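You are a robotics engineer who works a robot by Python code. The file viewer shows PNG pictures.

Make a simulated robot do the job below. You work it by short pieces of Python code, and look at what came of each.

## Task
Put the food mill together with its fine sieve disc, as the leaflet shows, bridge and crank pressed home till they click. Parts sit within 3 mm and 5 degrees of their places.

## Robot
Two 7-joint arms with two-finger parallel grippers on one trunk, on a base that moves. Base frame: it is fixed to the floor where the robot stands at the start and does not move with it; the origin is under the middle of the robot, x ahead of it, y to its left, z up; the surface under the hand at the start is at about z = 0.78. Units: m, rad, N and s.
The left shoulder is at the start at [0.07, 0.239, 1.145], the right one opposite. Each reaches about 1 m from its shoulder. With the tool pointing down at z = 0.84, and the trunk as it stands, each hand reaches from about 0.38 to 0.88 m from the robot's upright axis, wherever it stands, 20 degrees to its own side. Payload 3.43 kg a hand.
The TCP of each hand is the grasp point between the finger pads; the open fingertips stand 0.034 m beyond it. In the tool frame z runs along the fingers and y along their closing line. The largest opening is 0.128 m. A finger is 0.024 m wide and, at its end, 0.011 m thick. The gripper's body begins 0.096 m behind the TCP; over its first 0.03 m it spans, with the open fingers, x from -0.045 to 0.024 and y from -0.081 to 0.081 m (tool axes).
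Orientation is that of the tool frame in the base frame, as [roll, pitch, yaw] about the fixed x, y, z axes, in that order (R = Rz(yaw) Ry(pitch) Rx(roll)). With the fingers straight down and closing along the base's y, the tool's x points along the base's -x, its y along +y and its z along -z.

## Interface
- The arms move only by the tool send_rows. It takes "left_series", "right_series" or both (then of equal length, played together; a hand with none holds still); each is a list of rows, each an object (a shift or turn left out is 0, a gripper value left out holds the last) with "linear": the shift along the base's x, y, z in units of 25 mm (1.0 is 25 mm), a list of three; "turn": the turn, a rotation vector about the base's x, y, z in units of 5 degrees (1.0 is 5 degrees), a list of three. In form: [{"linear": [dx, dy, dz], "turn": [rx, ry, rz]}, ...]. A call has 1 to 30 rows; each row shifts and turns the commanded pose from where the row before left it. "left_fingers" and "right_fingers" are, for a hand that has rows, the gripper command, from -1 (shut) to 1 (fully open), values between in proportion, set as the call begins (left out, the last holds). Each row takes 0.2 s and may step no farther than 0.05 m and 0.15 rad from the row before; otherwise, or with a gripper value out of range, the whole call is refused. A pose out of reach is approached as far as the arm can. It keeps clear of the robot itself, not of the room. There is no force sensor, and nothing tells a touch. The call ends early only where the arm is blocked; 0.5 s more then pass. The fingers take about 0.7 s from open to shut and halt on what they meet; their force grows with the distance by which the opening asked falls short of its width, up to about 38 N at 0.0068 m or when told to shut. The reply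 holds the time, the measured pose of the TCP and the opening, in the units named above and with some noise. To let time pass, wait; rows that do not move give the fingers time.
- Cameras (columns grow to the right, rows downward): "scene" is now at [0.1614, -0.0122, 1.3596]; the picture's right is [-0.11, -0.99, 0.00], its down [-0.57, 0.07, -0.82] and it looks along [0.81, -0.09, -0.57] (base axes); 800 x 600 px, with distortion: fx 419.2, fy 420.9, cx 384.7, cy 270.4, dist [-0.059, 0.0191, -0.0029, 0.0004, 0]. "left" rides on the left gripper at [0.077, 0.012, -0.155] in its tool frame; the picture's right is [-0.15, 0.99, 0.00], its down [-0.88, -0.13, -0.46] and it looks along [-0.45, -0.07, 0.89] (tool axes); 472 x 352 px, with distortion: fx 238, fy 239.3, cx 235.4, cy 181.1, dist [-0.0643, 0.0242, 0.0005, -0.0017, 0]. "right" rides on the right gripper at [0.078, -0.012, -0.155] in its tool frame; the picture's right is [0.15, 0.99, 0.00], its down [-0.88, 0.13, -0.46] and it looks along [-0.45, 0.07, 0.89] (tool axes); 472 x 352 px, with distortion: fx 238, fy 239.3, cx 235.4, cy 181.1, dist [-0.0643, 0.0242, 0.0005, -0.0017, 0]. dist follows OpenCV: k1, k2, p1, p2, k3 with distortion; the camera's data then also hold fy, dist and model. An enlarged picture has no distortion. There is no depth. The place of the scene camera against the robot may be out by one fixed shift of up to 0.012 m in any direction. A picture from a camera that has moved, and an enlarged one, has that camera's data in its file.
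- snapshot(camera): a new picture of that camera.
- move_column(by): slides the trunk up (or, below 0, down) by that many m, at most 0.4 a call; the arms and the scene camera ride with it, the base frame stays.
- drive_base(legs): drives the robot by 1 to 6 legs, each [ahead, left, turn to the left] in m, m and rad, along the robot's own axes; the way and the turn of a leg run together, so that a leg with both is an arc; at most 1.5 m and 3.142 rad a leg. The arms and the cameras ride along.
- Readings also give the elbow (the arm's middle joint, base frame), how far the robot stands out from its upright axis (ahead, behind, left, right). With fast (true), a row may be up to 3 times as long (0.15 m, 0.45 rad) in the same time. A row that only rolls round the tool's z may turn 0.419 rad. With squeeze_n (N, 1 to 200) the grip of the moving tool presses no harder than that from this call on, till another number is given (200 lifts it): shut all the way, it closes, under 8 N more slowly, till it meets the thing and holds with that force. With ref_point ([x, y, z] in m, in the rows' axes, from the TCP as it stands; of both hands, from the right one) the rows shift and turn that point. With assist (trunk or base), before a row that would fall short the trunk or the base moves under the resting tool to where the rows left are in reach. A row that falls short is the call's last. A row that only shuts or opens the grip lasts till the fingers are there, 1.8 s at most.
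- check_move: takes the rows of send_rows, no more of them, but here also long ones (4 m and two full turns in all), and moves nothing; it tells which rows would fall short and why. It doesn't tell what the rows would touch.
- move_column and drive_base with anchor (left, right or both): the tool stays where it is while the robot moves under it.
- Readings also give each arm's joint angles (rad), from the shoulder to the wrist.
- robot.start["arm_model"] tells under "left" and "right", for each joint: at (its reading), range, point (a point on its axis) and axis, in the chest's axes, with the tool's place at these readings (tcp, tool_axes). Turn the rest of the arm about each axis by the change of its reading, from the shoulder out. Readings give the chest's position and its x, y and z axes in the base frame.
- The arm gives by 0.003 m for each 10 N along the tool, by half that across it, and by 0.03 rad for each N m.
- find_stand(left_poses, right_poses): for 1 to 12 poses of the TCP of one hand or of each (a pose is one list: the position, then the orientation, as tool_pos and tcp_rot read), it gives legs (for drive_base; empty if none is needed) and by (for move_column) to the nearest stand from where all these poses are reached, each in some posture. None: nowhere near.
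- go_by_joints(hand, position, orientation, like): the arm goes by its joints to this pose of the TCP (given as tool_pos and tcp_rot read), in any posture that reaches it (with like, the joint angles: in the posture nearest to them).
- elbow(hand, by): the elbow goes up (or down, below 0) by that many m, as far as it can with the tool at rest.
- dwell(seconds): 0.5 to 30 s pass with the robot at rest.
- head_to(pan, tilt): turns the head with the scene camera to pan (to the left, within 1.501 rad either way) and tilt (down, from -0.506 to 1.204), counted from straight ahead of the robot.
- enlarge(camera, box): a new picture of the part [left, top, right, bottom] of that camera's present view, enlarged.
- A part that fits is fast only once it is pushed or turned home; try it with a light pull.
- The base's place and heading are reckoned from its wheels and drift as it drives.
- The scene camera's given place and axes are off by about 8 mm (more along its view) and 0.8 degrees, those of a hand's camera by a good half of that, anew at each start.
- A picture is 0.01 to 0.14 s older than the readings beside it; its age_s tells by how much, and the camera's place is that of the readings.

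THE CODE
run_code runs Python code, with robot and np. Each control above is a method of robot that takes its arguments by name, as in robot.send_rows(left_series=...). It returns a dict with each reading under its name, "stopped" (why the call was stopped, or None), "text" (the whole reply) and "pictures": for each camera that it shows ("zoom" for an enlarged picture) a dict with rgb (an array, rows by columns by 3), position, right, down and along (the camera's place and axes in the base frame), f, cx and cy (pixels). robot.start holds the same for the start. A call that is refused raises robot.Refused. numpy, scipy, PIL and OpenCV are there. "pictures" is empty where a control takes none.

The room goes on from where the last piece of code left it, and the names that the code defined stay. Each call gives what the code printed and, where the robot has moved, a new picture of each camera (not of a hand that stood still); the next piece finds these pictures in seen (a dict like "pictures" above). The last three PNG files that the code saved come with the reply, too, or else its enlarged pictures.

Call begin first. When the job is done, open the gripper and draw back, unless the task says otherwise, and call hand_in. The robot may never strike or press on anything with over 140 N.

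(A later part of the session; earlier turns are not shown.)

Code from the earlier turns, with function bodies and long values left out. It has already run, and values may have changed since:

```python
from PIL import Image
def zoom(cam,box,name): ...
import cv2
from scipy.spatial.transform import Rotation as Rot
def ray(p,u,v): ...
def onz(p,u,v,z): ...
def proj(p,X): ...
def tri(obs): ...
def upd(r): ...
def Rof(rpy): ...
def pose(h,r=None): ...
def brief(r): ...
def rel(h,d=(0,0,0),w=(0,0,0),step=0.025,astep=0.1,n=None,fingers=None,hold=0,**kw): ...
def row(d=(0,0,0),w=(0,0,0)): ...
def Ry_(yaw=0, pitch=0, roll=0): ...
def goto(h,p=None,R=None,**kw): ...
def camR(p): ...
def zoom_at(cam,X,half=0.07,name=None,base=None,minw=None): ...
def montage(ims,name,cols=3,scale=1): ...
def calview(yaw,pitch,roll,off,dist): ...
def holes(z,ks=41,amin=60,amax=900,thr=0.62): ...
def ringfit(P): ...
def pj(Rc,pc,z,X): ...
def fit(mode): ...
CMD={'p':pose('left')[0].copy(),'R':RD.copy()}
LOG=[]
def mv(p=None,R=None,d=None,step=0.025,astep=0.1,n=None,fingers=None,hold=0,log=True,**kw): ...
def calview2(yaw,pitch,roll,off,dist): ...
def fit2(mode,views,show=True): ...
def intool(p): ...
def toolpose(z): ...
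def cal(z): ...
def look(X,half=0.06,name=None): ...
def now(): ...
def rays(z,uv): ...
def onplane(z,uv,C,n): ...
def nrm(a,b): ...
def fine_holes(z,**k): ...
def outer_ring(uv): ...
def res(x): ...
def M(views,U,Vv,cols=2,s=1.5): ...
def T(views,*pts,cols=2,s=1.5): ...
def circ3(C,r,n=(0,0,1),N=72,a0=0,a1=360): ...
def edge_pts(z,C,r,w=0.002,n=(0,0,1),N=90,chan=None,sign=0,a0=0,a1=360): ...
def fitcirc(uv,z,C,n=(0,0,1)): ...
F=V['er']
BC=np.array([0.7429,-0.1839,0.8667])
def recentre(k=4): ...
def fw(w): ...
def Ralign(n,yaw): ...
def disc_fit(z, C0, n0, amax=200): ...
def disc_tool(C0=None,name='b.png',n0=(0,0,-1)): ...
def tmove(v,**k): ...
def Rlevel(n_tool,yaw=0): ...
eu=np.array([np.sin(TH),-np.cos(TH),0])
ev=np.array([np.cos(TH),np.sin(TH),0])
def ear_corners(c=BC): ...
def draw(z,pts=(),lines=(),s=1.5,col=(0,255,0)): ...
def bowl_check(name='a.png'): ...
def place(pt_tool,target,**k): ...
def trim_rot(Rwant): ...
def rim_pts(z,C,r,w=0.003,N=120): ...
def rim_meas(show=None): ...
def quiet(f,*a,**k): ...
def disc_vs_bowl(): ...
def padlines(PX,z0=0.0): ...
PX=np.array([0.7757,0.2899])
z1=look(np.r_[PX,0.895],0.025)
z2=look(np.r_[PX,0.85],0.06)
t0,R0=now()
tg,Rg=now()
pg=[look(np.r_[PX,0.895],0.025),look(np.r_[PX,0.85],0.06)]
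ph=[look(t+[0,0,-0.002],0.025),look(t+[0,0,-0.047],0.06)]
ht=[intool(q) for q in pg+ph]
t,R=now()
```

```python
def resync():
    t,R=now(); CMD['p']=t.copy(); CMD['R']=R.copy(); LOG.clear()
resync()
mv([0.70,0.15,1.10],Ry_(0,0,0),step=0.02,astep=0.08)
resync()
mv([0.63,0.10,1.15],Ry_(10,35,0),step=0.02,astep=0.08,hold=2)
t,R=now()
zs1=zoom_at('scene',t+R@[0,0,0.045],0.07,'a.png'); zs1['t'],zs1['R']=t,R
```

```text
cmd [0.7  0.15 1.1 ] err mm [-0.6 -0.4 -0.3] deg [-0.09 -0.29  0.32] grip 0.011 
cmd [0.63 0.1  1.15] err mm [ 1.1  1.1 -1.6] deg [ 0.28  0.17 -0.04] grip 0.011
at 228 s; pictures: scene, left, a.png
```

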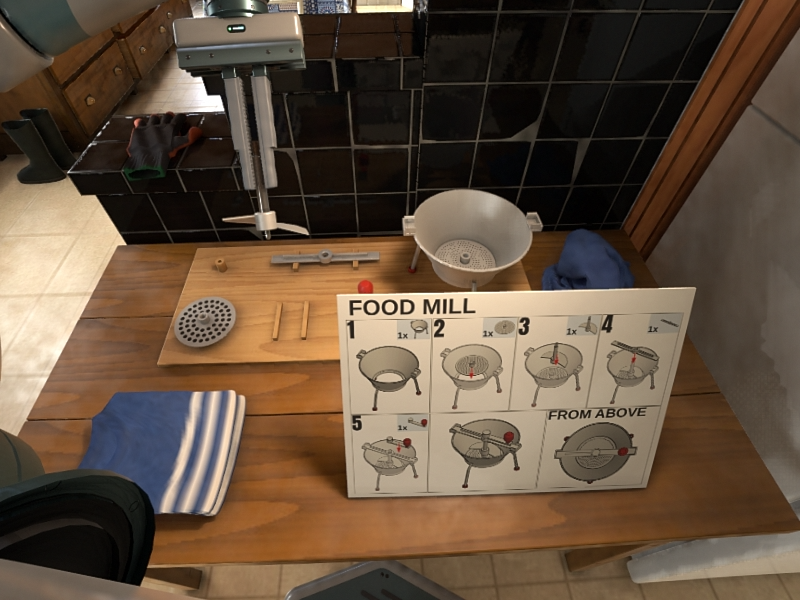

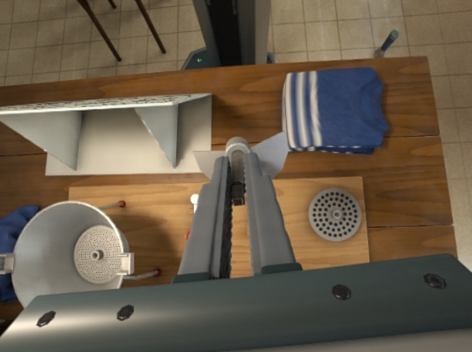

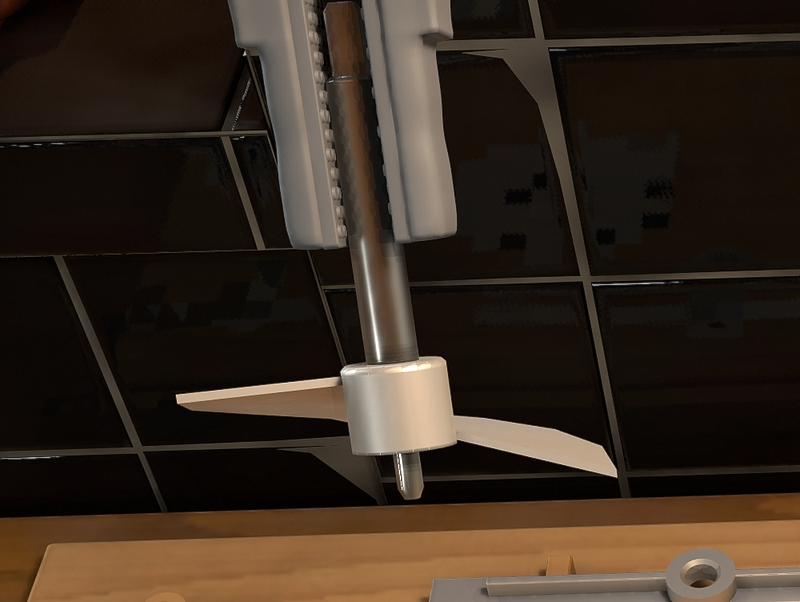

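```python
RP=Ry_(4.53)
mv([0.72,0.06,1.11],RP,step=0.02,astep=0.08)
mv(np.r_[BC[:2],1.105],RP,step=0.02,hold=1)
trim_rot(RP)
rim_meas()
PIN=np.array([0.0002,0.0,0.093]); HUBZ=0.8826
DC=np.array([0.7431,-0.1838,0.8706])
place(PIN,np.r_[DC[:2],HUBZ+0.05],step=0.012,hold=2)
place(PIN,np.r_[DC[:2],HUBZ+0.02],step=0.008,hold=2)
def pin_vs_disc(pt=PIN,name=None):
    t,R=now(); z=look(DC,0.06,name)
    C,n=quiet(disc_fit,z,DC,[0,0,1]); o=quiet(rim_meas)
    W=z['t']+z['R']@pt; e=W-C
    print('pin-disc mm',(e*1000).round(2),'pin-bowl',((W-o-DC)*1000).round(2),'disc',C,n,'tilt',np.degrees(Rot.from_matrix(z['R']@RP.T).as_rotvec()).round(2)); return e
e=pin_vs_disc()
mv(d=np.r_[-e[:2],0.018-e[2]],step=0.004,hold=3,log=False); e=pin_vs_disc(name='b.png')
zs=zoom('scene',[420,205,520,285],'a.png')
```

```text
cmd [0.72 0.06 1.11] err mm [ 1.9 -0.3 -1.8] deg [-0.07  0.57  0.2 ] grip 0.011 
cmd [ 0.7429 -0.1839  1.105 ] err mm [ 0.9 -1.1 -1.8] deg [-0.07  0.57  0.2 ] grip 0.011 
rot err deg [0.0997 0.0842 0.1772]
rim seen off by mm [-0.39  0.94  0.21] inl 86 / 87
point at [ 0.7426 -0.1838  0.9339] err mm [-0.5  0.   1.3] grip 0.011 elbow [0.6664, 0.1467, 1.2391]
point at [ 0.7437 -0.1853  0.9008] err mm [ 0.6 -1.5 -1.8] grip 0.011 elbow [0.6629, 0.1458, 1.22]
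pin-disc mm [ 0.62 -1.07 30.2 ] pin-bowl [ 0.7  -1.02 30.52] disc [ 0.7431 -0.1842  0.8706] [-0.006  -0.0012  1.    ] tilt [0.05 0.02 0.15]
pin-disc mm [-0.25  0.78 18.74] pin-bowl [-0.16  0.8  18.99] disc [ 0.7421 -0.1842  0.8707] [-0.0015 -0.0026  1.    ] tilt [0.08 0.05 0.18]
a.png (602, 800, 3)
at 240 s; pictures: scene, left, b.png, a.png
```

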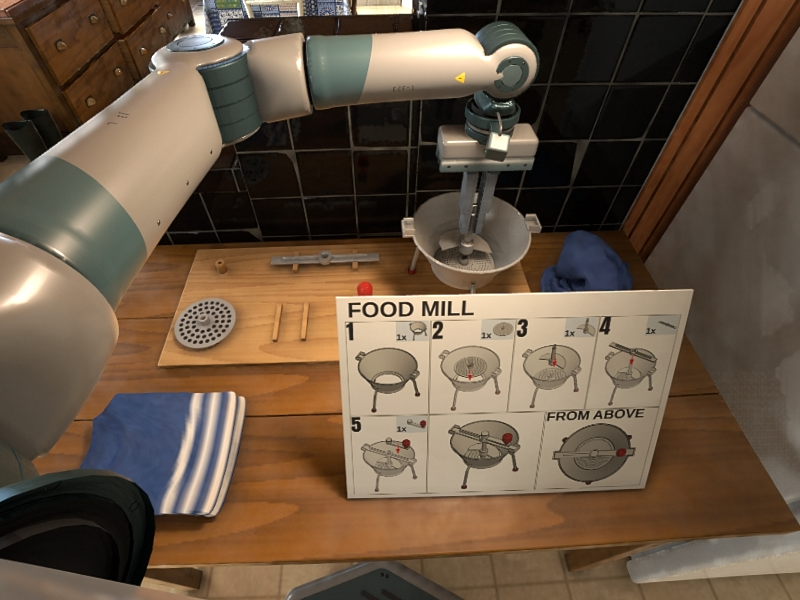

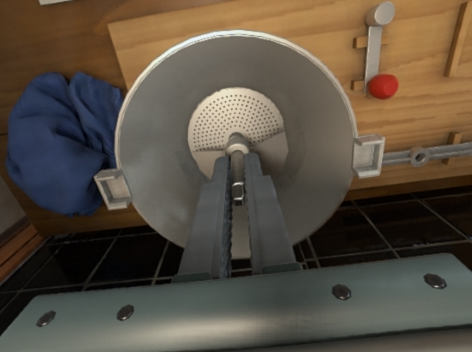

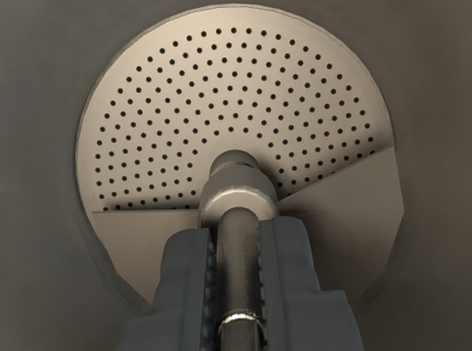

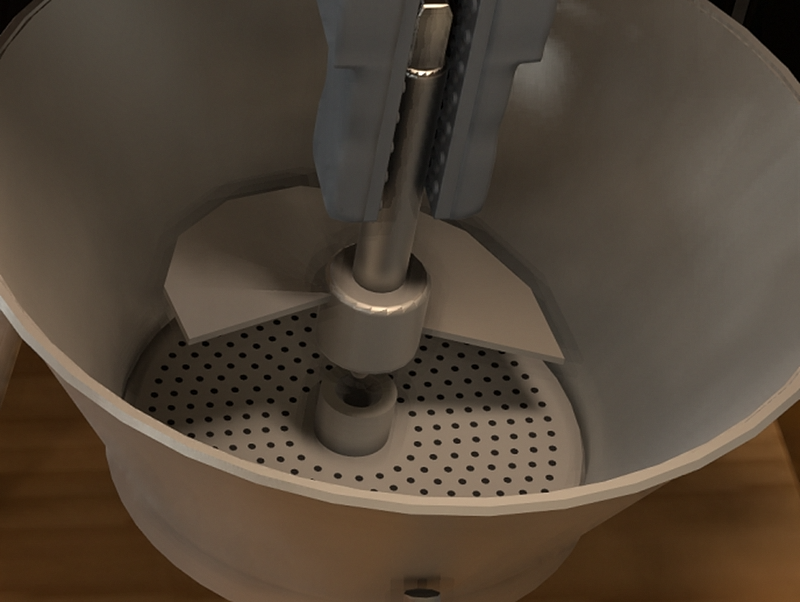

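```python
for dz in (0.004,0.003,0.003,0.003,0.003,0.0015,0.001):
    mv(d=np.r_[-e[:2]*0.5,-dz],n=2,hold=2,log=False); e2=pin_vs_disc(name='b.png')
    stall=(e[2]-e2[2])<0.3*dz; e=e2
    if stall: print('stall'); break
zs=zoom('scene',[420,205,520,285],'a.png')
```

```text
pin-disc mm [ 0.63 -0.34 15.19] pin-bowl [ 0.74 -0.26 15.42] disc [ 0.7436 -0.1838  0.8712] [-0.0043 -0.0009  1.    ] tilt [ 0.09 -0.05  0.17]
pin-disc mm [-0.03  0.96 11.87] pin-bowl [ 0.11  0.98 11.97] disc [ 0.7432 -0.1838  0.8713] [0.0014 0.001  1.    ] tilt [0.08 0.01 0.22]
pin-disc mm [0.42 0.77 8.43] pin-bowl [0.53 0.8  8.56] disc [ 0.7427 -0.1842  0.8708] [ 0.001  -0.0015  1.    ] tilt [0.07 0.01 0.21]
pin-disc mm [0.29 0.03 5.15] pin-bowl [-0.05  0.31  5.29] disc [ 0.7423 -0.1827  0.8704] [-0.0017 -0.0014  1.    ] tilt [0.07 0.05 0.16]
pin-disc mm [ 0.33 -0.42  2.65] pin-bowl [-0.36 -0.29  2.79] disc [ 0.7417 -0.1837  0.8712] [ 0.0003 -0.0008  1.    ] tilt [0.04 0.01 0.21]
pin-disc mm [ 0.35 -0.54  1.19] pin-bowl [-0.61 -0.54  1.47] disc [ 0.7426 -0.1838  0.8708] [-0.0048 -0.0021  1.    ] tilt [0.05 0.01 0.18]
pin-disc mm [ 0.29  0.11 -0.06] pin-bowl [-0.94  0.17  0.15] disc [ 0.742  -0.1843  0.8711] [-0.0037 -0.0001  1.    ] tilt [ 0.05 -0.01  0.14]
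a.png (602, 800, 3)
at 246 s; pictures: scene, left, b.png, a.png
```

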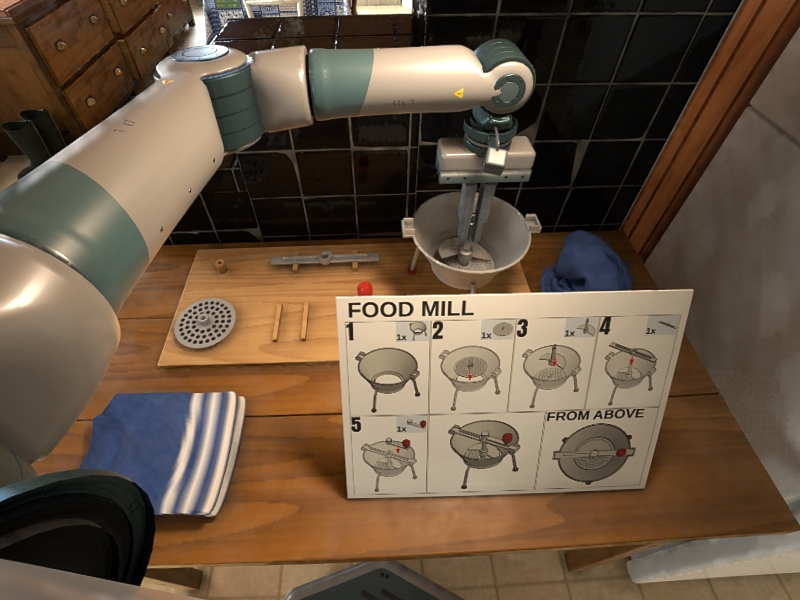

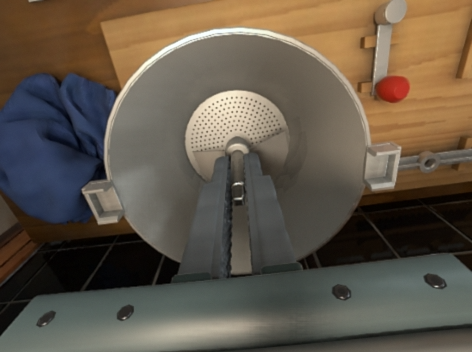

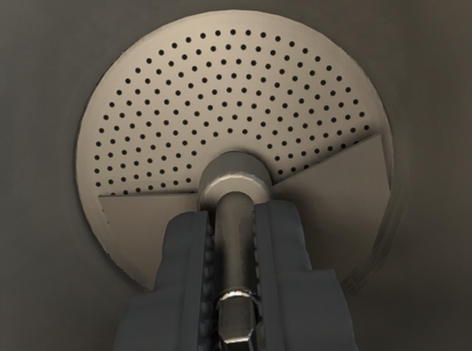

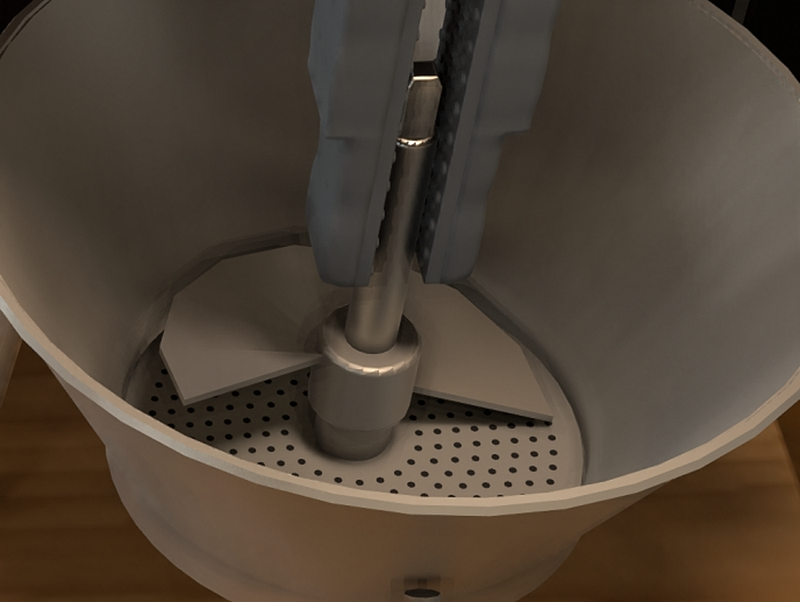

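```python
mv(d=[0.0014,-0.0002,0.0],n=2,hold=2,log=False); e=pin_vs_disc()
mv(d=[0.0,0,-0.001],n=1,hold=2,log=False); e=pin_vs_disc()
mv(d=[0.0,0,-0.001],n=1,hold=2,log=False); e=pin_vs_disc(name='b.png')
```

```text
pin-disc mm [ 1.59 -0.04  0.61] pin-bowl [0.49 0.06 0.67] disc [ 0.7413 -0.1841  0.8709] [-0.0011 -0.0014  1.    ] tilt [0.06 0.   0.18]
pin-disc mm [ 1.48  0.24 -0.19] pin-bowl [1.05 0.54 0.01] disc [ 0.7425 -0.1836  0.8715] [-0.0036 -0.0017  1.    ] tilt [-0.01 -0.    0.13]
pin-disc mm [ 1.59  0.02 -0.14] pin-bowl [1.1  0.42 0.02] disc [ 0.7431 -0.1834  0.8702] [ 0.0026 -0.0039  1.    ] tilt [ 0.33  0.   -0.35]
at 248 s; pictures: scene, b.png
```

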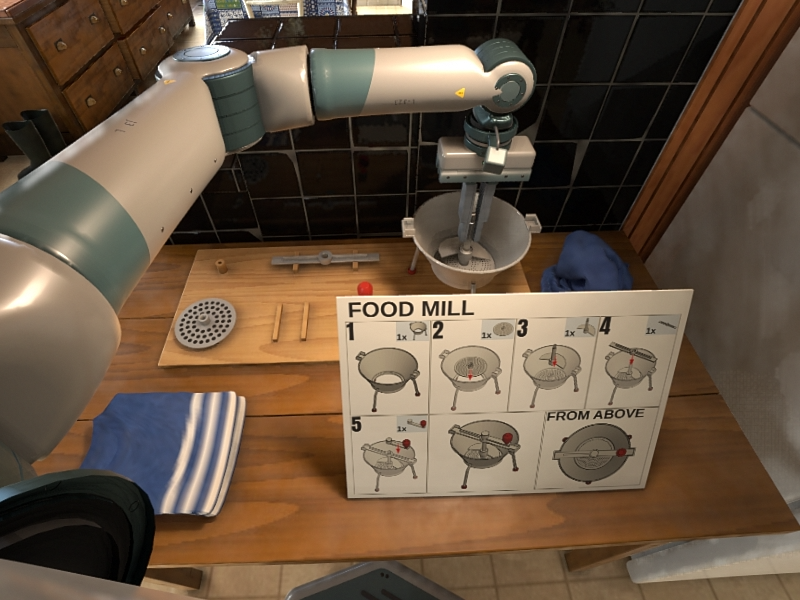

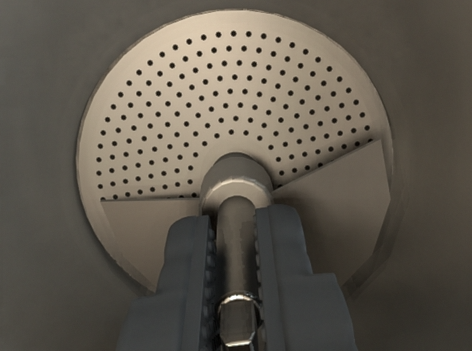

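```python
mv(d=[-0.0004,0,0.0008],n=1,hold=1,log=False)
mv(fingers=fw(0.04),n=1,hold=4)
mv(d=[0,0,0.075],step=0.01,hold=2)
Z0=0.8706-0.00015+0.093-0.897  # how much higher the paddle stands than on its holder
print(Z0,0.9158+Z0)
TIP=np.r_[BC[:2],0.9158+Z0]
pv=[look(TIP-[0,0,0.02],0.025)]
mv(np.r_[BC[:2],1.045],Ry_(94.5),hold=2)
pv.append(look(TIP-[0,0,0.02],0.025))
montage([draw(q,lines=padlines(BC[:2],Z0)) for q in pv],'b.png',cols=2)
zs=zoom('scene',[420,205,520,285],'a.png')
```

```text
cmd [ 0.742  -0.1837  0.9641] err mm [ 2.7 -1.1 -2.3] deg [ 0.37  0.41 -0.23] grip 0.0397 
cmd [ 0.742  -0.1837  1.0391] err mm [ 1.9  1.4 -1. ] deg [ 0.37  0.41 -0.23] grip 0.0397 
0.06645000000000001 0.98225
cmd [ 0.7429 -0.1839  1.045 ] err mm [ 3.  -0.6 -1.8] deg [-0.28 -0.11  0.13] grip 0.0397 
a.png (602, 800, 3)
at 256 s; pictures: scene, left, b.png, a.png
```

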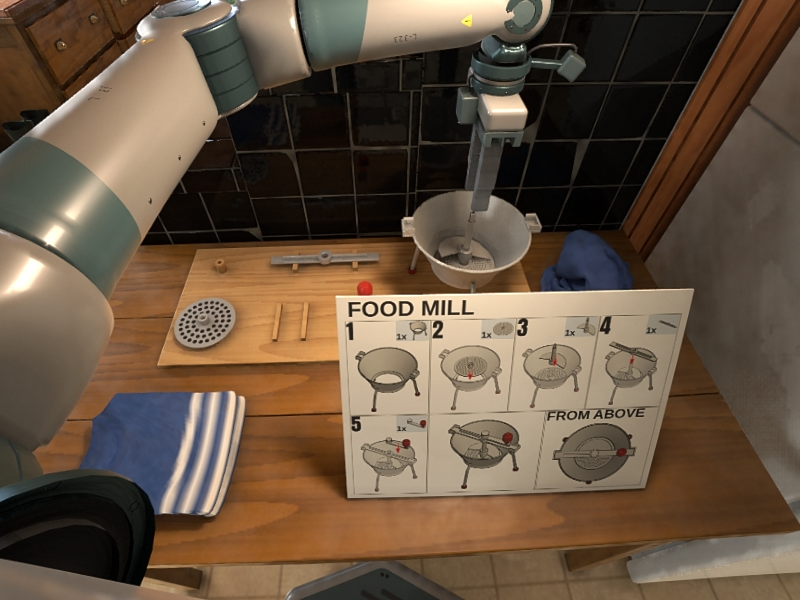

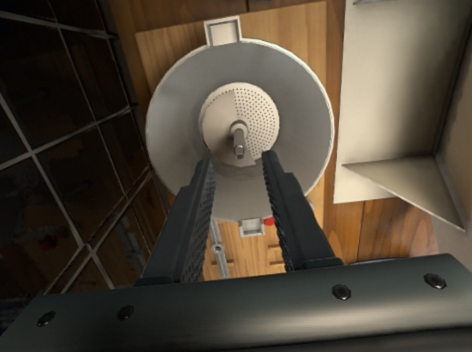

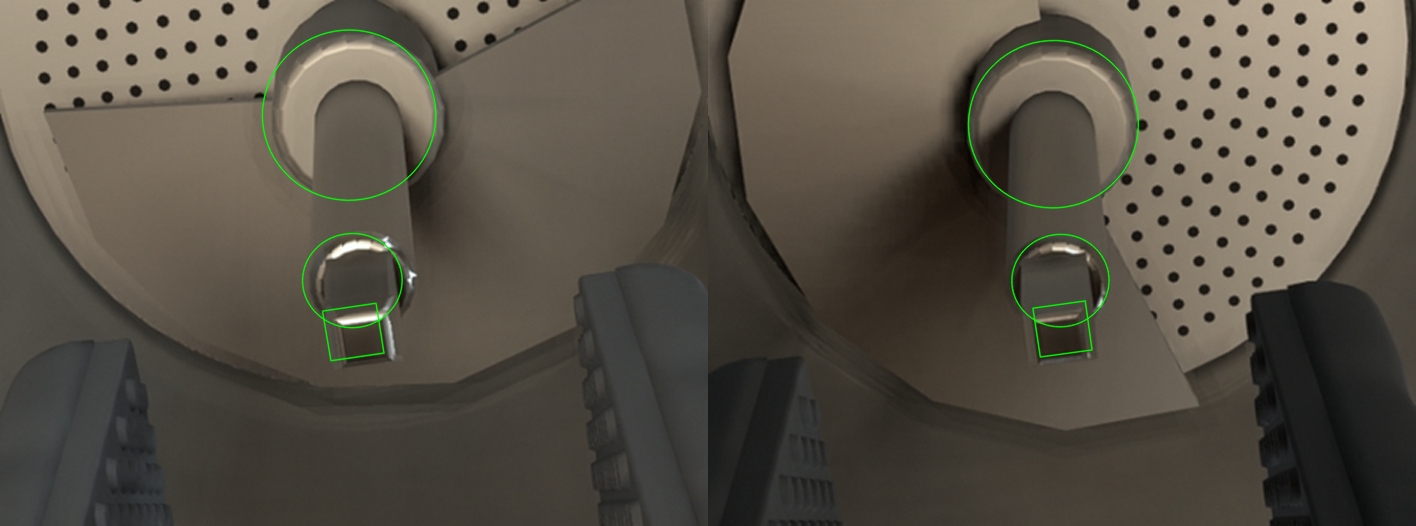

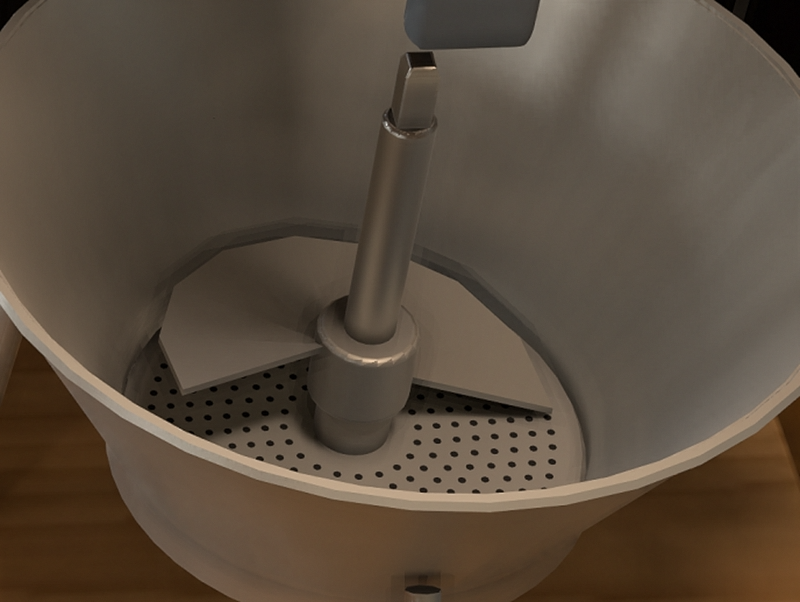

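```python
mv(np.r_[BC[:2],1.08],Ry_(94.5))
mv([0.72,0.05,1.08],Ry_(4.5),step=0.025)
W=[]
for p in ([0.76,0.05,1.12],[0.76,0.14,1.03]):
    r=mv(p,Ry_(0,-42,0),hold=2,step=0.02,astep=0.08)
    if np.linalg.norm(pose('left')[0]-CMD['p'])>0.006: resync()
    W.append(cal(robot.snapshot(camera='left')['pictures']['left']))
montage([q['rgb'] for q in W],'a.png',cols=2,scale=1.5)
```

```text
cmd [ 0.7429 -0.1839  1.08  ] err mm [ 1.  -0.7 -0.8] deg [-0.28 -0.11  0.01] grip 0.0397 
cmd [0.72 0.05 1.08] err mm [ 2.  -0.1 -0.1] deg [0.   0.29 0.06] grip 0.0397 
cmd [0.76 0.05 1.12] err mm [ 4.  -0.4  0.4] deg [-0.07  0.46  0.15] grip 0.0397 
cmd [0.76 0.14 1.03] err mm [ 1.7  0.7 -0.1] deg [-0.07  0.46  0.03] grip 0.0397
at 266 s; pictures: scene, left, a.png
```

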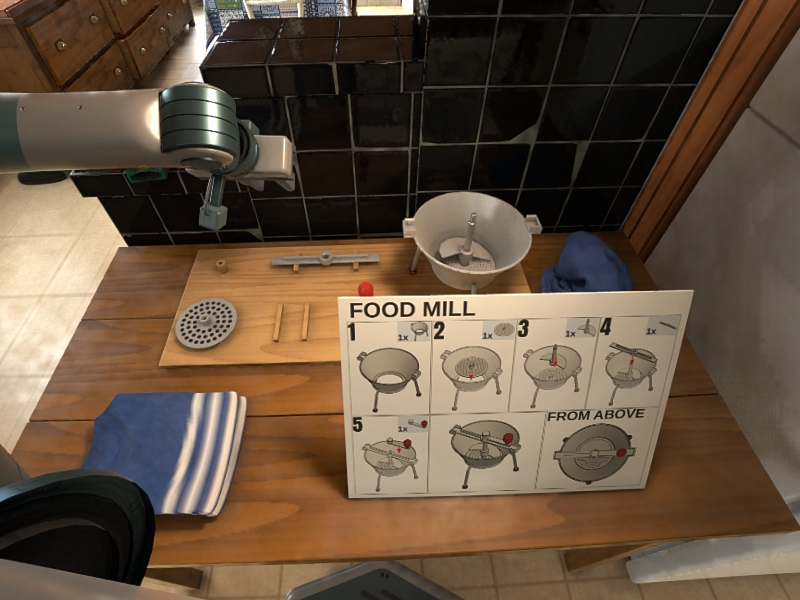

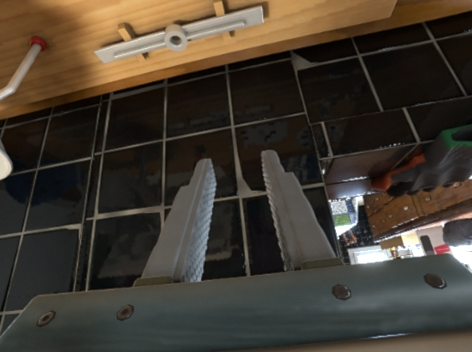

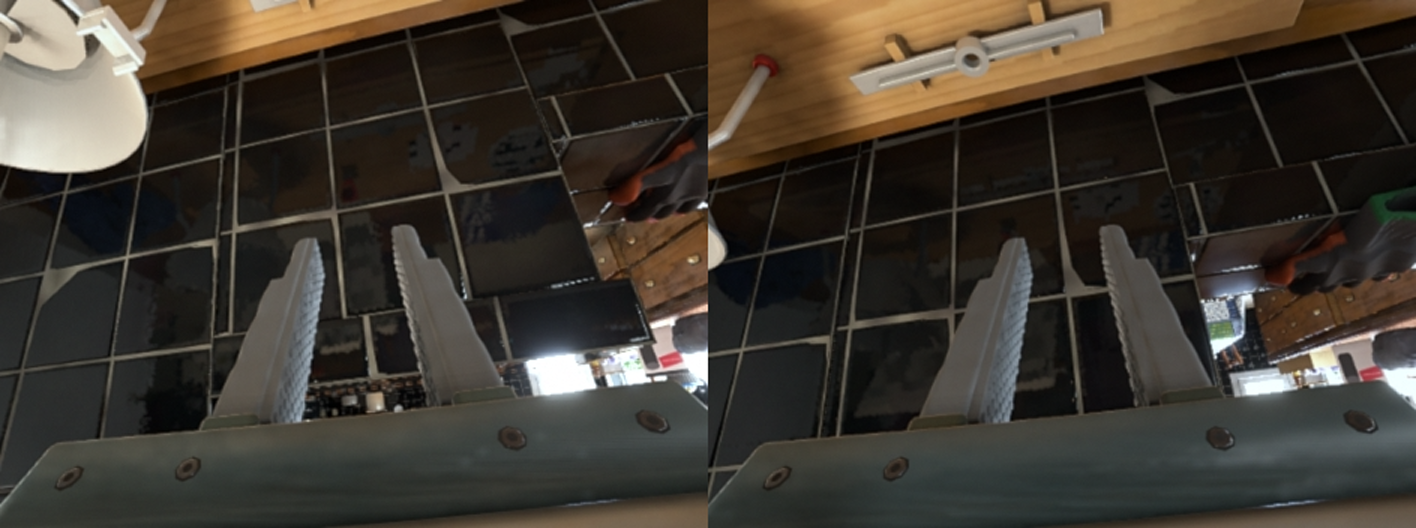

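```python
sc=seen['scene']
Wv=[dict(q) for q in W]
t1,_=T(Wv,(447,193),(1068,297)); t2,_2=T(Wv,(334,213),(951,312)); print(t1,_,t2,_2)
known=[(np.array([0.6414,0.2792,0.8047]),(205.5,324)),(np.array([0.8022,0.0814,0.8162]),(325.5,256)),(np.r_[0.7432,-0.1835,0.982],(472.5,213)),(ear_corners()[2],(540.5,228)),(ear_corners()[0],(402.5,232))]
for X,uv in known: print(proj(sc,X),uv)
print(proj(sc,t1),proj(sc,t2))
Image.fromarray(cv2.resize(sc['rgb'][0:250,170:470],None,fx=3,fy=3,interpolation=cv2.INTER_CUBIC)).save('a.png')
for a,b in [((630,279),(208,95)),((497,297),(272,96)),((365,315),(336,94)),((368,373),(335,62))]:
    print(tri([M(Wv,*a),(sc,*b)]))
```

```text
[0.8965 0.1332 0.9959] [0.0008, 0.0008] [0.9094 0.0243 0.9925] [0.001, 0.001]
[[209.7104 318.6941]] (205.5, 324)
[[325.9084 253.4849]] (325.5, 256)
[[471.0081 213.8689]] (472.5, 213)
[[537.4184 226.8775]] (540.5, 228)
[[403.3427 231.1388]] (402.5, 232)
[[294.9385 150.5142]] [[353.1599 149.0867]]
(array([0.9087, 0.2737, 1.0975]), [0.0005, 0.0005])
(array([0.9037, 0.1578, 1.099 ]), [0.0005, 0.0005])
(array([0.905 , 0.0459, 1.1013]), [0.0019, 0.0019])
(array([0.9188, 0.0437, 1.1486]), [0.0033, 0.0033])
at 266 s; pictures: a.png
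```

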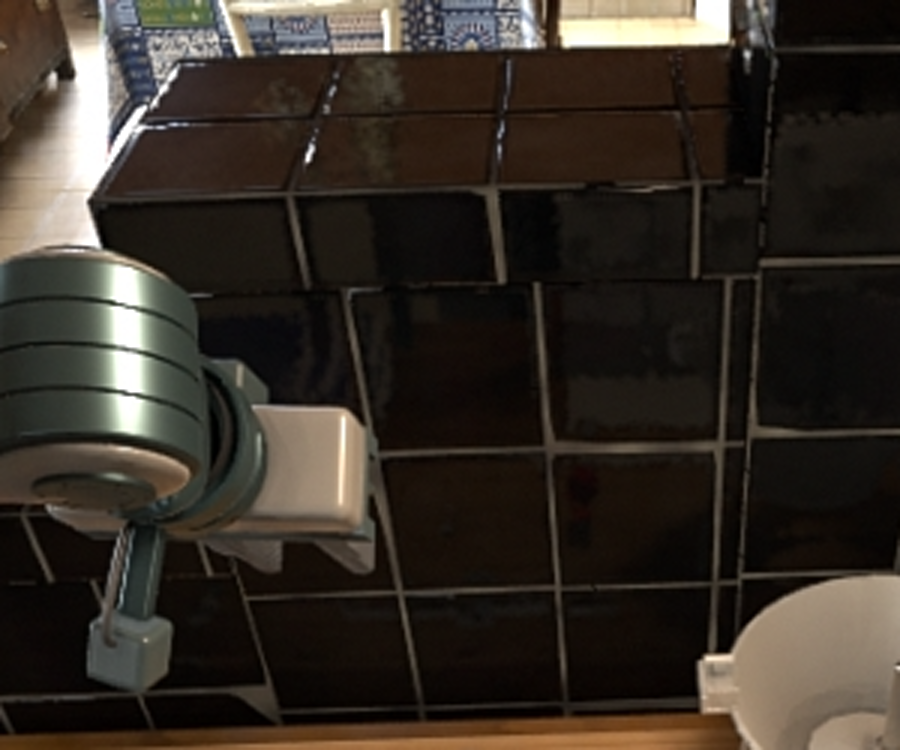

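```python
mv([0.73,0.12,1.0],Ry_(4.5),step=0.02,astep=0.08)
RB=Ry_(94.55)
mv([0.73,0.09,0.97],RB,fingers=fw(0.045))
mv([0.76,0.082,0.885],RB,step=0.015,hold=1)
recentre(3)
BH=np.array([0.8022,0.0814,0.8162])
place(np.zeros(3),np.r_[BH[:2]-[0.01,0],0.875],step=0.008,hold=2)
trim_rot(RB)
place(np.zeros(3),np.r_[BH[:2],0.872],step=0.005,hold=2)
def bridge_lines(H,yaw=4.55):
    a=np.radians(yaw); u=np.array([np.sin(a),-np.cos(a),0]); v=np.array([np.cos(a),np.sin(a),0])
    return [circ3(H,0.014),circ3(H,0.008),np.array([H+[0,0,-0.01]+0.109*i*u+0.01*j*v for i,j in[(1,1),(1,-1),(-1,-1),(-1,1)]])]
bv=[look(BH,0.025),look(BH-0.1*eu,0.03),look(BH+0.1*eu,0.03),look(BH,0.12)]
montage([draw(q,lines=bridge_lines(BH)) for q in bv],'b.png',cols=2)
```

```text
cmd [0.73 0.12 1.  ] err mm [ 3.2 -0.9 -0.7] deg [0.05 0.52 0.12] grip 0.0397 
cmd [0.73 0.09 0.97] err mm [ 2.3  0.2 -0.2] deg [-0.3   0.12  0.19] grip 0.0449 
cmd [0.76  0.082 0.885] err mm [ 1.6  0.1 -2.2] deg [-0.31  0.24  0.19] grip 0.0449 
recentred [ 0.0024 -0.0002 -0.001 ] [-0.1848  0.2951  0.168 ]
point at [0.7928 0.0818 0.8765] err mm [0.6 0.4 1.5] grip 0.0449 elbow [0.6065, 0.3602, 1.1841]
rot err deg [ 0.1433 -0.3106  0.1813]
point at [0.8002 0.0827 0.871 ] err mm [-2.   1.3 -1. ] grip 0.0449 elbow [0.6088, 0.3541, 1.1796]
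at 277 s; pictures: scene, left, b.png
```

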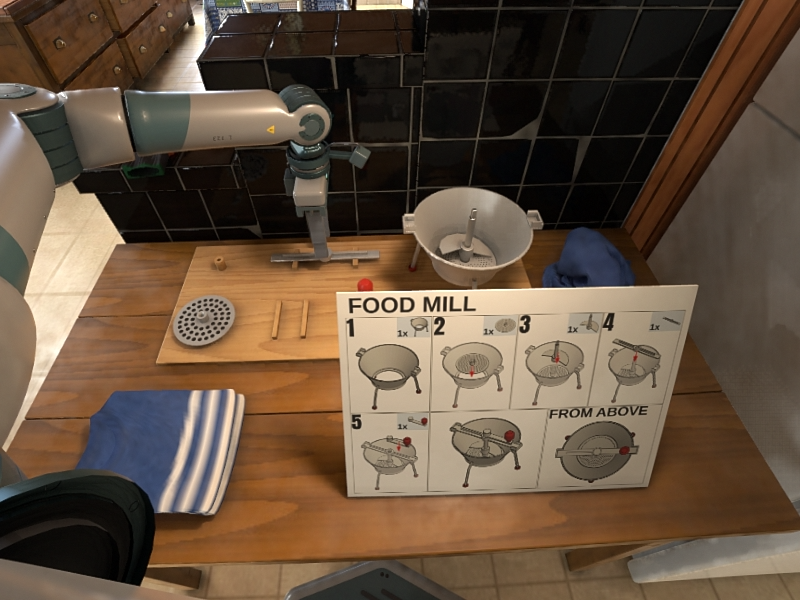

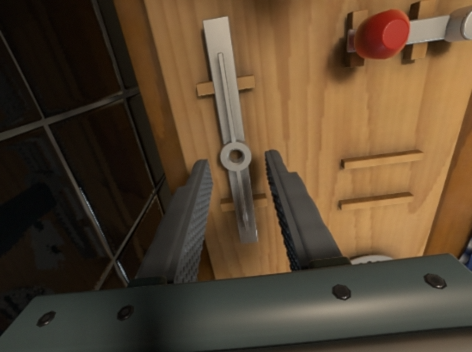

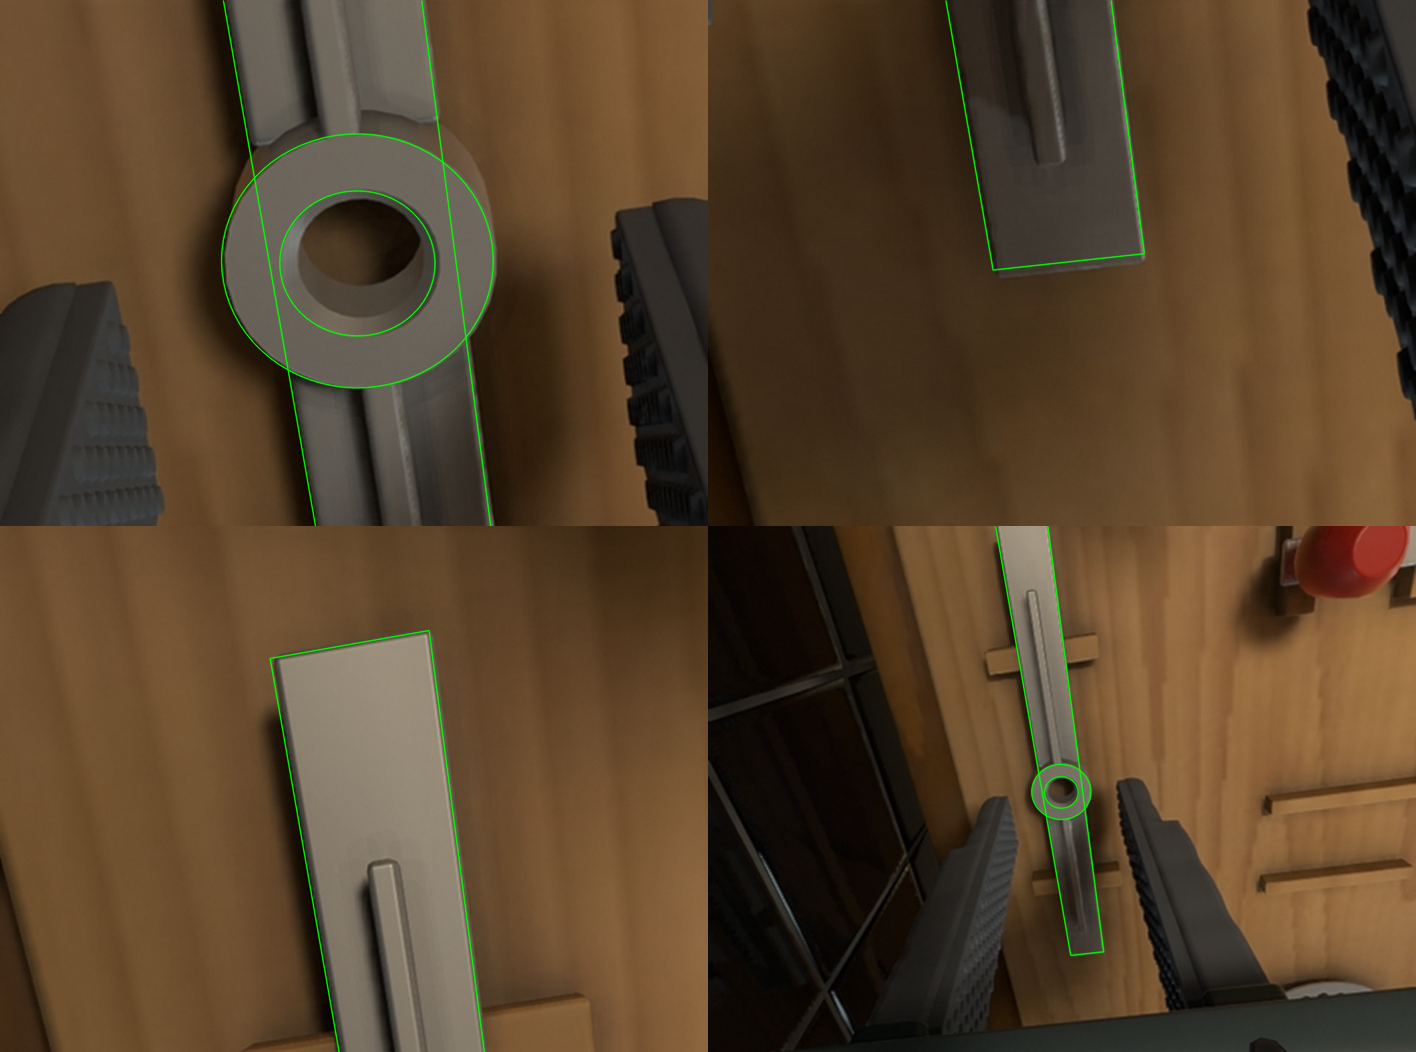

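```python
BH=np.array([0.8020,0.0815,0.8162])
def place2(pt,target,gain=0.6,**k):
    t,R=now(); cur=t+R@pt; d=np.array(target)-cur; d[:2]*=gain
    return place(pt,cur+d,**k)
Z=np.zeros(3)
place(Z,np.r_[BH[:2],0.85],step=0.005,hold=2)
place2(Z,np.r_[BH[:2],0.832],step=0.005,hold=2)
place2(Z,np.r_[BH[:2],0.8315],step=0.005,hold=2)
def hub_tool(H0,name=None):
    z=look(H0,0.025); uv,st=edge_pts(z,H0,0.014,0.002,N=90,chan=lambda i:i[...,2],sign=-1)
    C,r_,e=fitcirc(uv[st>np.percentile(st,30)],z,H0); Ht=z['R'].T@(C-z['t']); print('hub',C,'r',r_,'fit',e,'in tool',Ht)
    if name: Image.fromarray(draw(z,lines=bridge_lines(C))).save(name)
    return C,Ht
C,Ht=hub_tool(BH,'b.png')
zs=zoom('scene',[260,215,390,295],'a.png')
```

```text
point at [0.8034 0.0811 0.8508] err mm [ 1.4 -0.4  0.8] grip 0.0449 elbow [0.6106, 0.3465, 1.1717]
point at [0.802  0.0808 0.8322] err mm [-0.6 -0.5  0.2] grip 0.0449 elbow [0.6102, 0.3463, 1.1638]
point at [0.8022 0.0811 0.8302] err mm [ 0.2 -0.1 -1.3] grip 0.0449 elbow [0.6085, 0.3458, 1.1609]
hub [0.8026 0.081  0.8162] r 0.013985440867736518 fit 0.036332134672598625 in tool [ 0.0002 -0.0003  0.014 ]
a.png (602, 800, 3)
at 280 s; pictures: scene, left, b.png, a.png
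```

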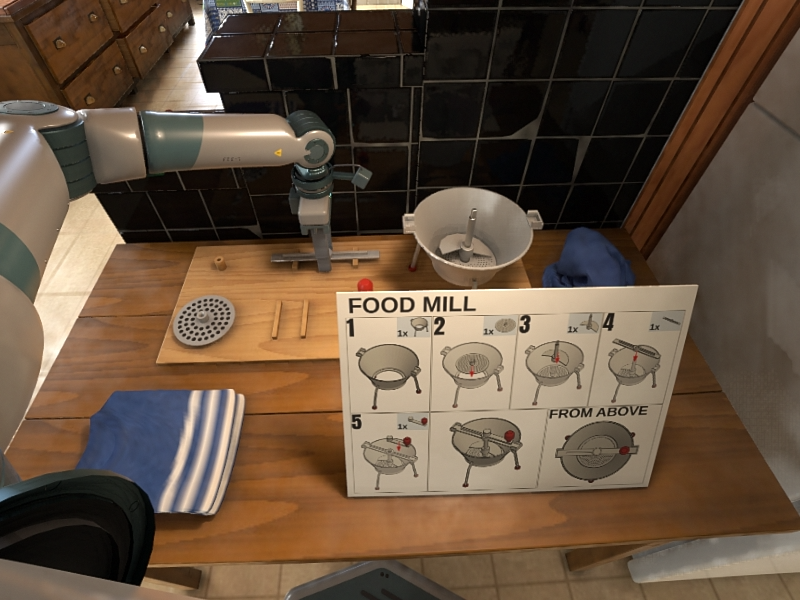

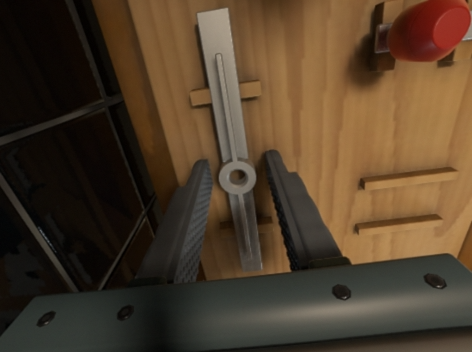

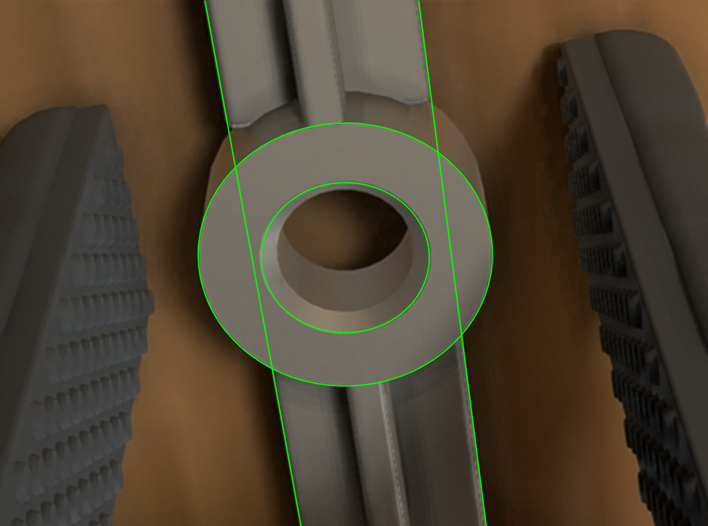

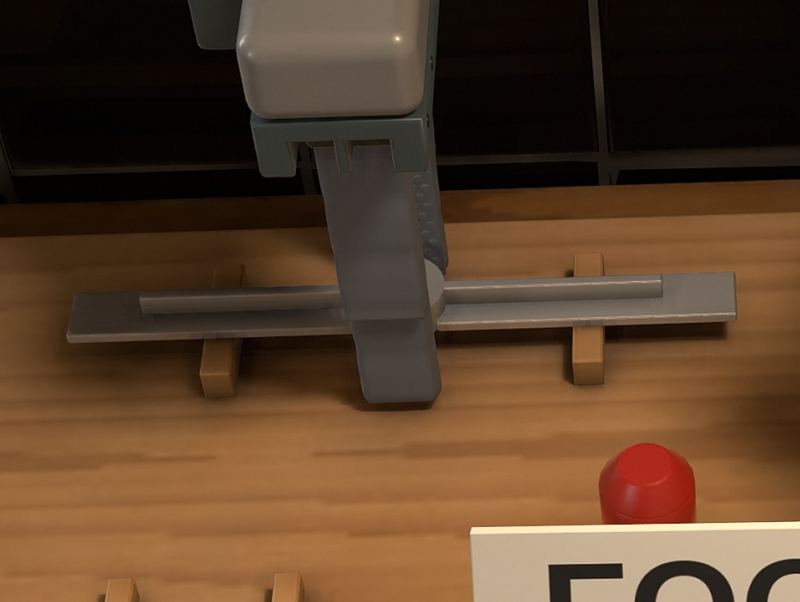

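```python
r=mv(fingers=-1,n=1,squeeze_n=200,hold=5)
mv(d=[0,0,0.025],step=0.005,hold=1)
mv(d=[-0.025,0.01,0.015],step=0.008,hold=2)
t,R=now()
def tool_look(X,half): 
    t,R=now(); return intool(look(t+R@np.array(X,float),half))
def bridge_model(H,Rb):
    # Rb: bridge axes in tool (x along the bridge, z down)
    c=lambda r:np.array([H+Rb@[r*np.cos(a),r*np.sin(a),0] for a in np.linspace(0,2*np.pi,60)])
    return [c(0.014),c(0.008),np.array([H+Rb@[0.109*i,0.01*j,0.01] for i,j in[(1,1),(1,-1),(-1,-1),(-1,1)]])]
HB=np.array([0.0002,0.0002,0.014])
bv=[tool_look(HB,0.02),tool_look([-0.1,0,0.024],0.025),tool_look([0.1,0,0.024],0.025)]
montage([draw(q,lines=bridge_model(HB,np.eye(3))) for q in bv],'b.png',cols=2)
```

```text
cmd [0.802  0.0813 0.831 ] err mm [ 0.5 -1.1 -0.9] deg [ 0.18 -0.31  0.21] grip 0.0271 
cmd [0.802  0.0813 0.856 ] err mm [ 0.4  0.3 -0.6] deg [ 0.19 -0.42  0.21] grip 0.0271 
cmd [0.777  0.0913 0.871 ] err mm [ 2.1 -0.2 -1.1] deg [ 0.19 -0.42  0.21] grip 0.0271
at 285 s; pictures: scene, left, b.png
```

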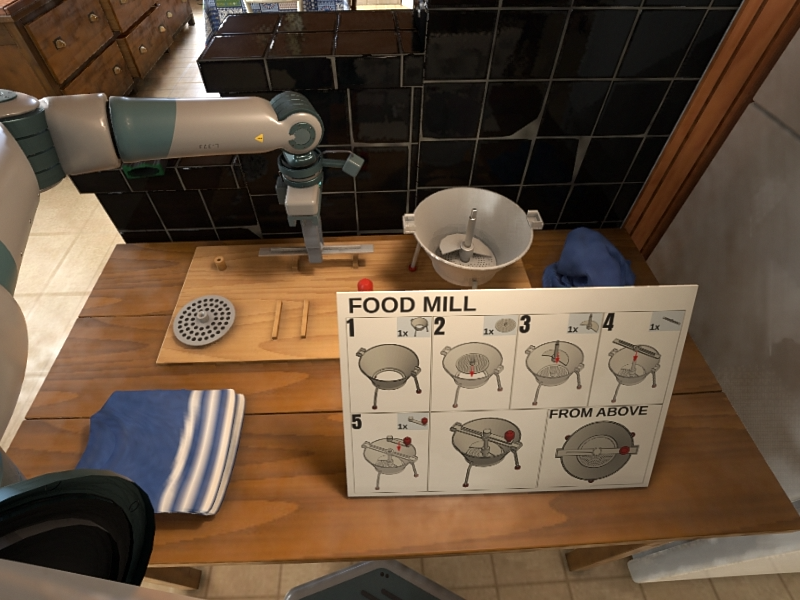

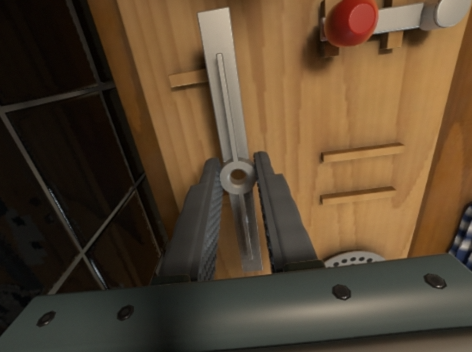

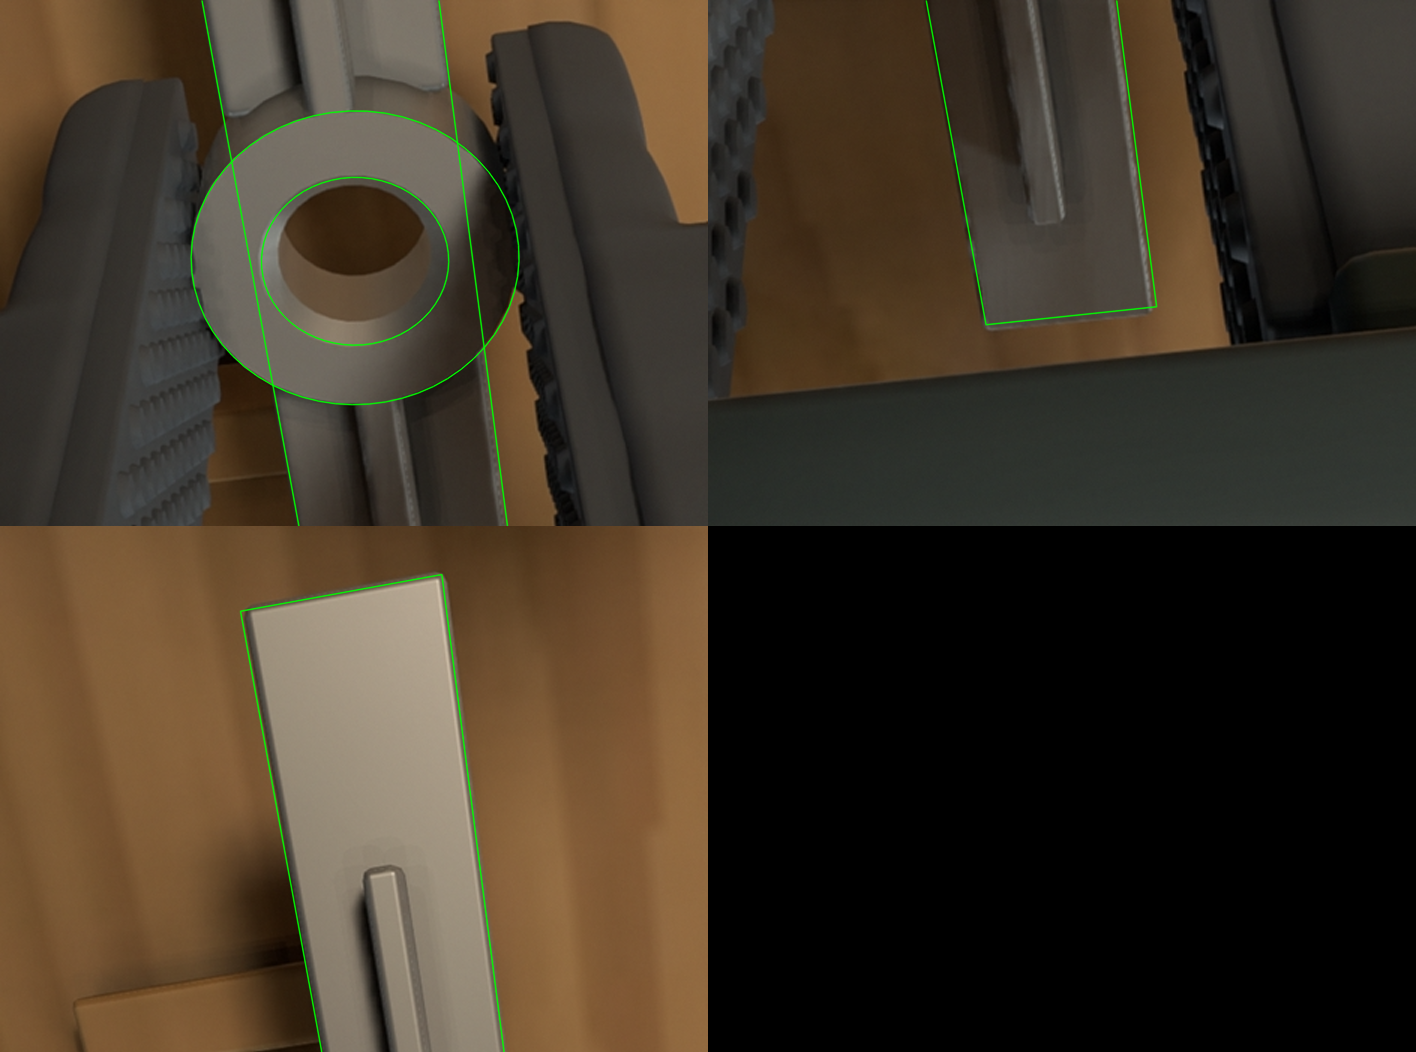

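```python
def bw(X): X=np.array(X)-np.r_[BC[:2],0]; return np.array([X@eu,X@ev,X[2]]).round(4)
for nm,p,zz in [('chamfer low a',(262,657),0.963),('chamfer low b',(427,715),0.963),('open a',(224,799),0.963),('open b',(386,853),0.963),('top in a',(247,644),0.967),('top in b',(456,716),0.967),('end out a',(236,612),0.9623),('end in a',(230,637),0.9623),('end in b',(470,721),0.9623),('end out b',(477,697),0.9623)]:
    print(nm,bw(onz(*M(F,*p),zz)))
mv([0.765,0.095,1.055],RB,step=0.015)
mv(np.r_[BC[:2],1.055],RB,step=0.02,hold=1)
RBp=Ry_(94.53+0.18)
trim_rot(RBp)
HB=np.array([0.0001,0.0002,0.014])
place(HB,np.r_[BC[:2],1.02],step=0.008,hold=2)
rim_meas()
def ear_model():
    out=[]
    for sgn in (-1,1):
        c=np.r_[BC[:2],0]
        out.append(np.array([c+sgn*a*eu+b*ev+[0,0,0.9623] for a,b in [(0.1127,0.01475),(0.1127,-0.01475),(0.1097,-0.01475),(0.1097,0.01475)]]))
    return out
def bridge_views(name):
    t,R=now()
    vs=[look(np.r_[BC[:2],0.96]+0.103*eu,0.02),look(np.r_[BC[:2],0.96]-0.103*eu,0.02),look(np.r_[BC[:2],0.98],0.025)]
    montage([draw(q,lines=ear_model()) for q in vs],name,cols=2); return vs
bv=bridge_views('b.png')
zs=zoom('scene',[395,170,550,290],'a.png')
```

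```text
chamfer low a [0.1095 0.0111 0.963 ]
chamfer low b [ 0.1095 -0.0091  0.963 ]
open a [0.0943 0.011  0.963 ]
open b [ 0.0945 -0.0093  0.963 ]
top in a [0.11   0.0132 0.967 ]
top in b [ 0.1101 -0.012   0.967 ]
end out a [0.1129 0.0154 0.9623]
end in a [0.1104 0.0153 0.9623]
end in b [ 0.1104 -0.0142  0.9623]
end out b [ 0.113  -0.0141  0.9623]
cmd [0.765 0.095 1.055] err mm [-0.2 -0.9 -0.1] deg [ 0.31 -0.24  0.19] grip 0.0271 
cmd [ 0.7429 -0.1839  1.055 ] err mm [0.5 1.9 1.5] deg [-0.33 -0.23  0.14] grip 0.0271 
rot err deg [ 0.3278 -0.2416 -0.0758]
point at [ 0.7445 -0.1836  1.0203] err mm [1.6 0.3 0.3] grip 0.0271 elbow [0.6629, 0.1433, 1.2508]
rim seen off by mm [0.41 0.11 0.83] inl 89 / 89
a.png (602, 800, 3)
at 294 s; pictures: scene, left, b.png, a.png
```

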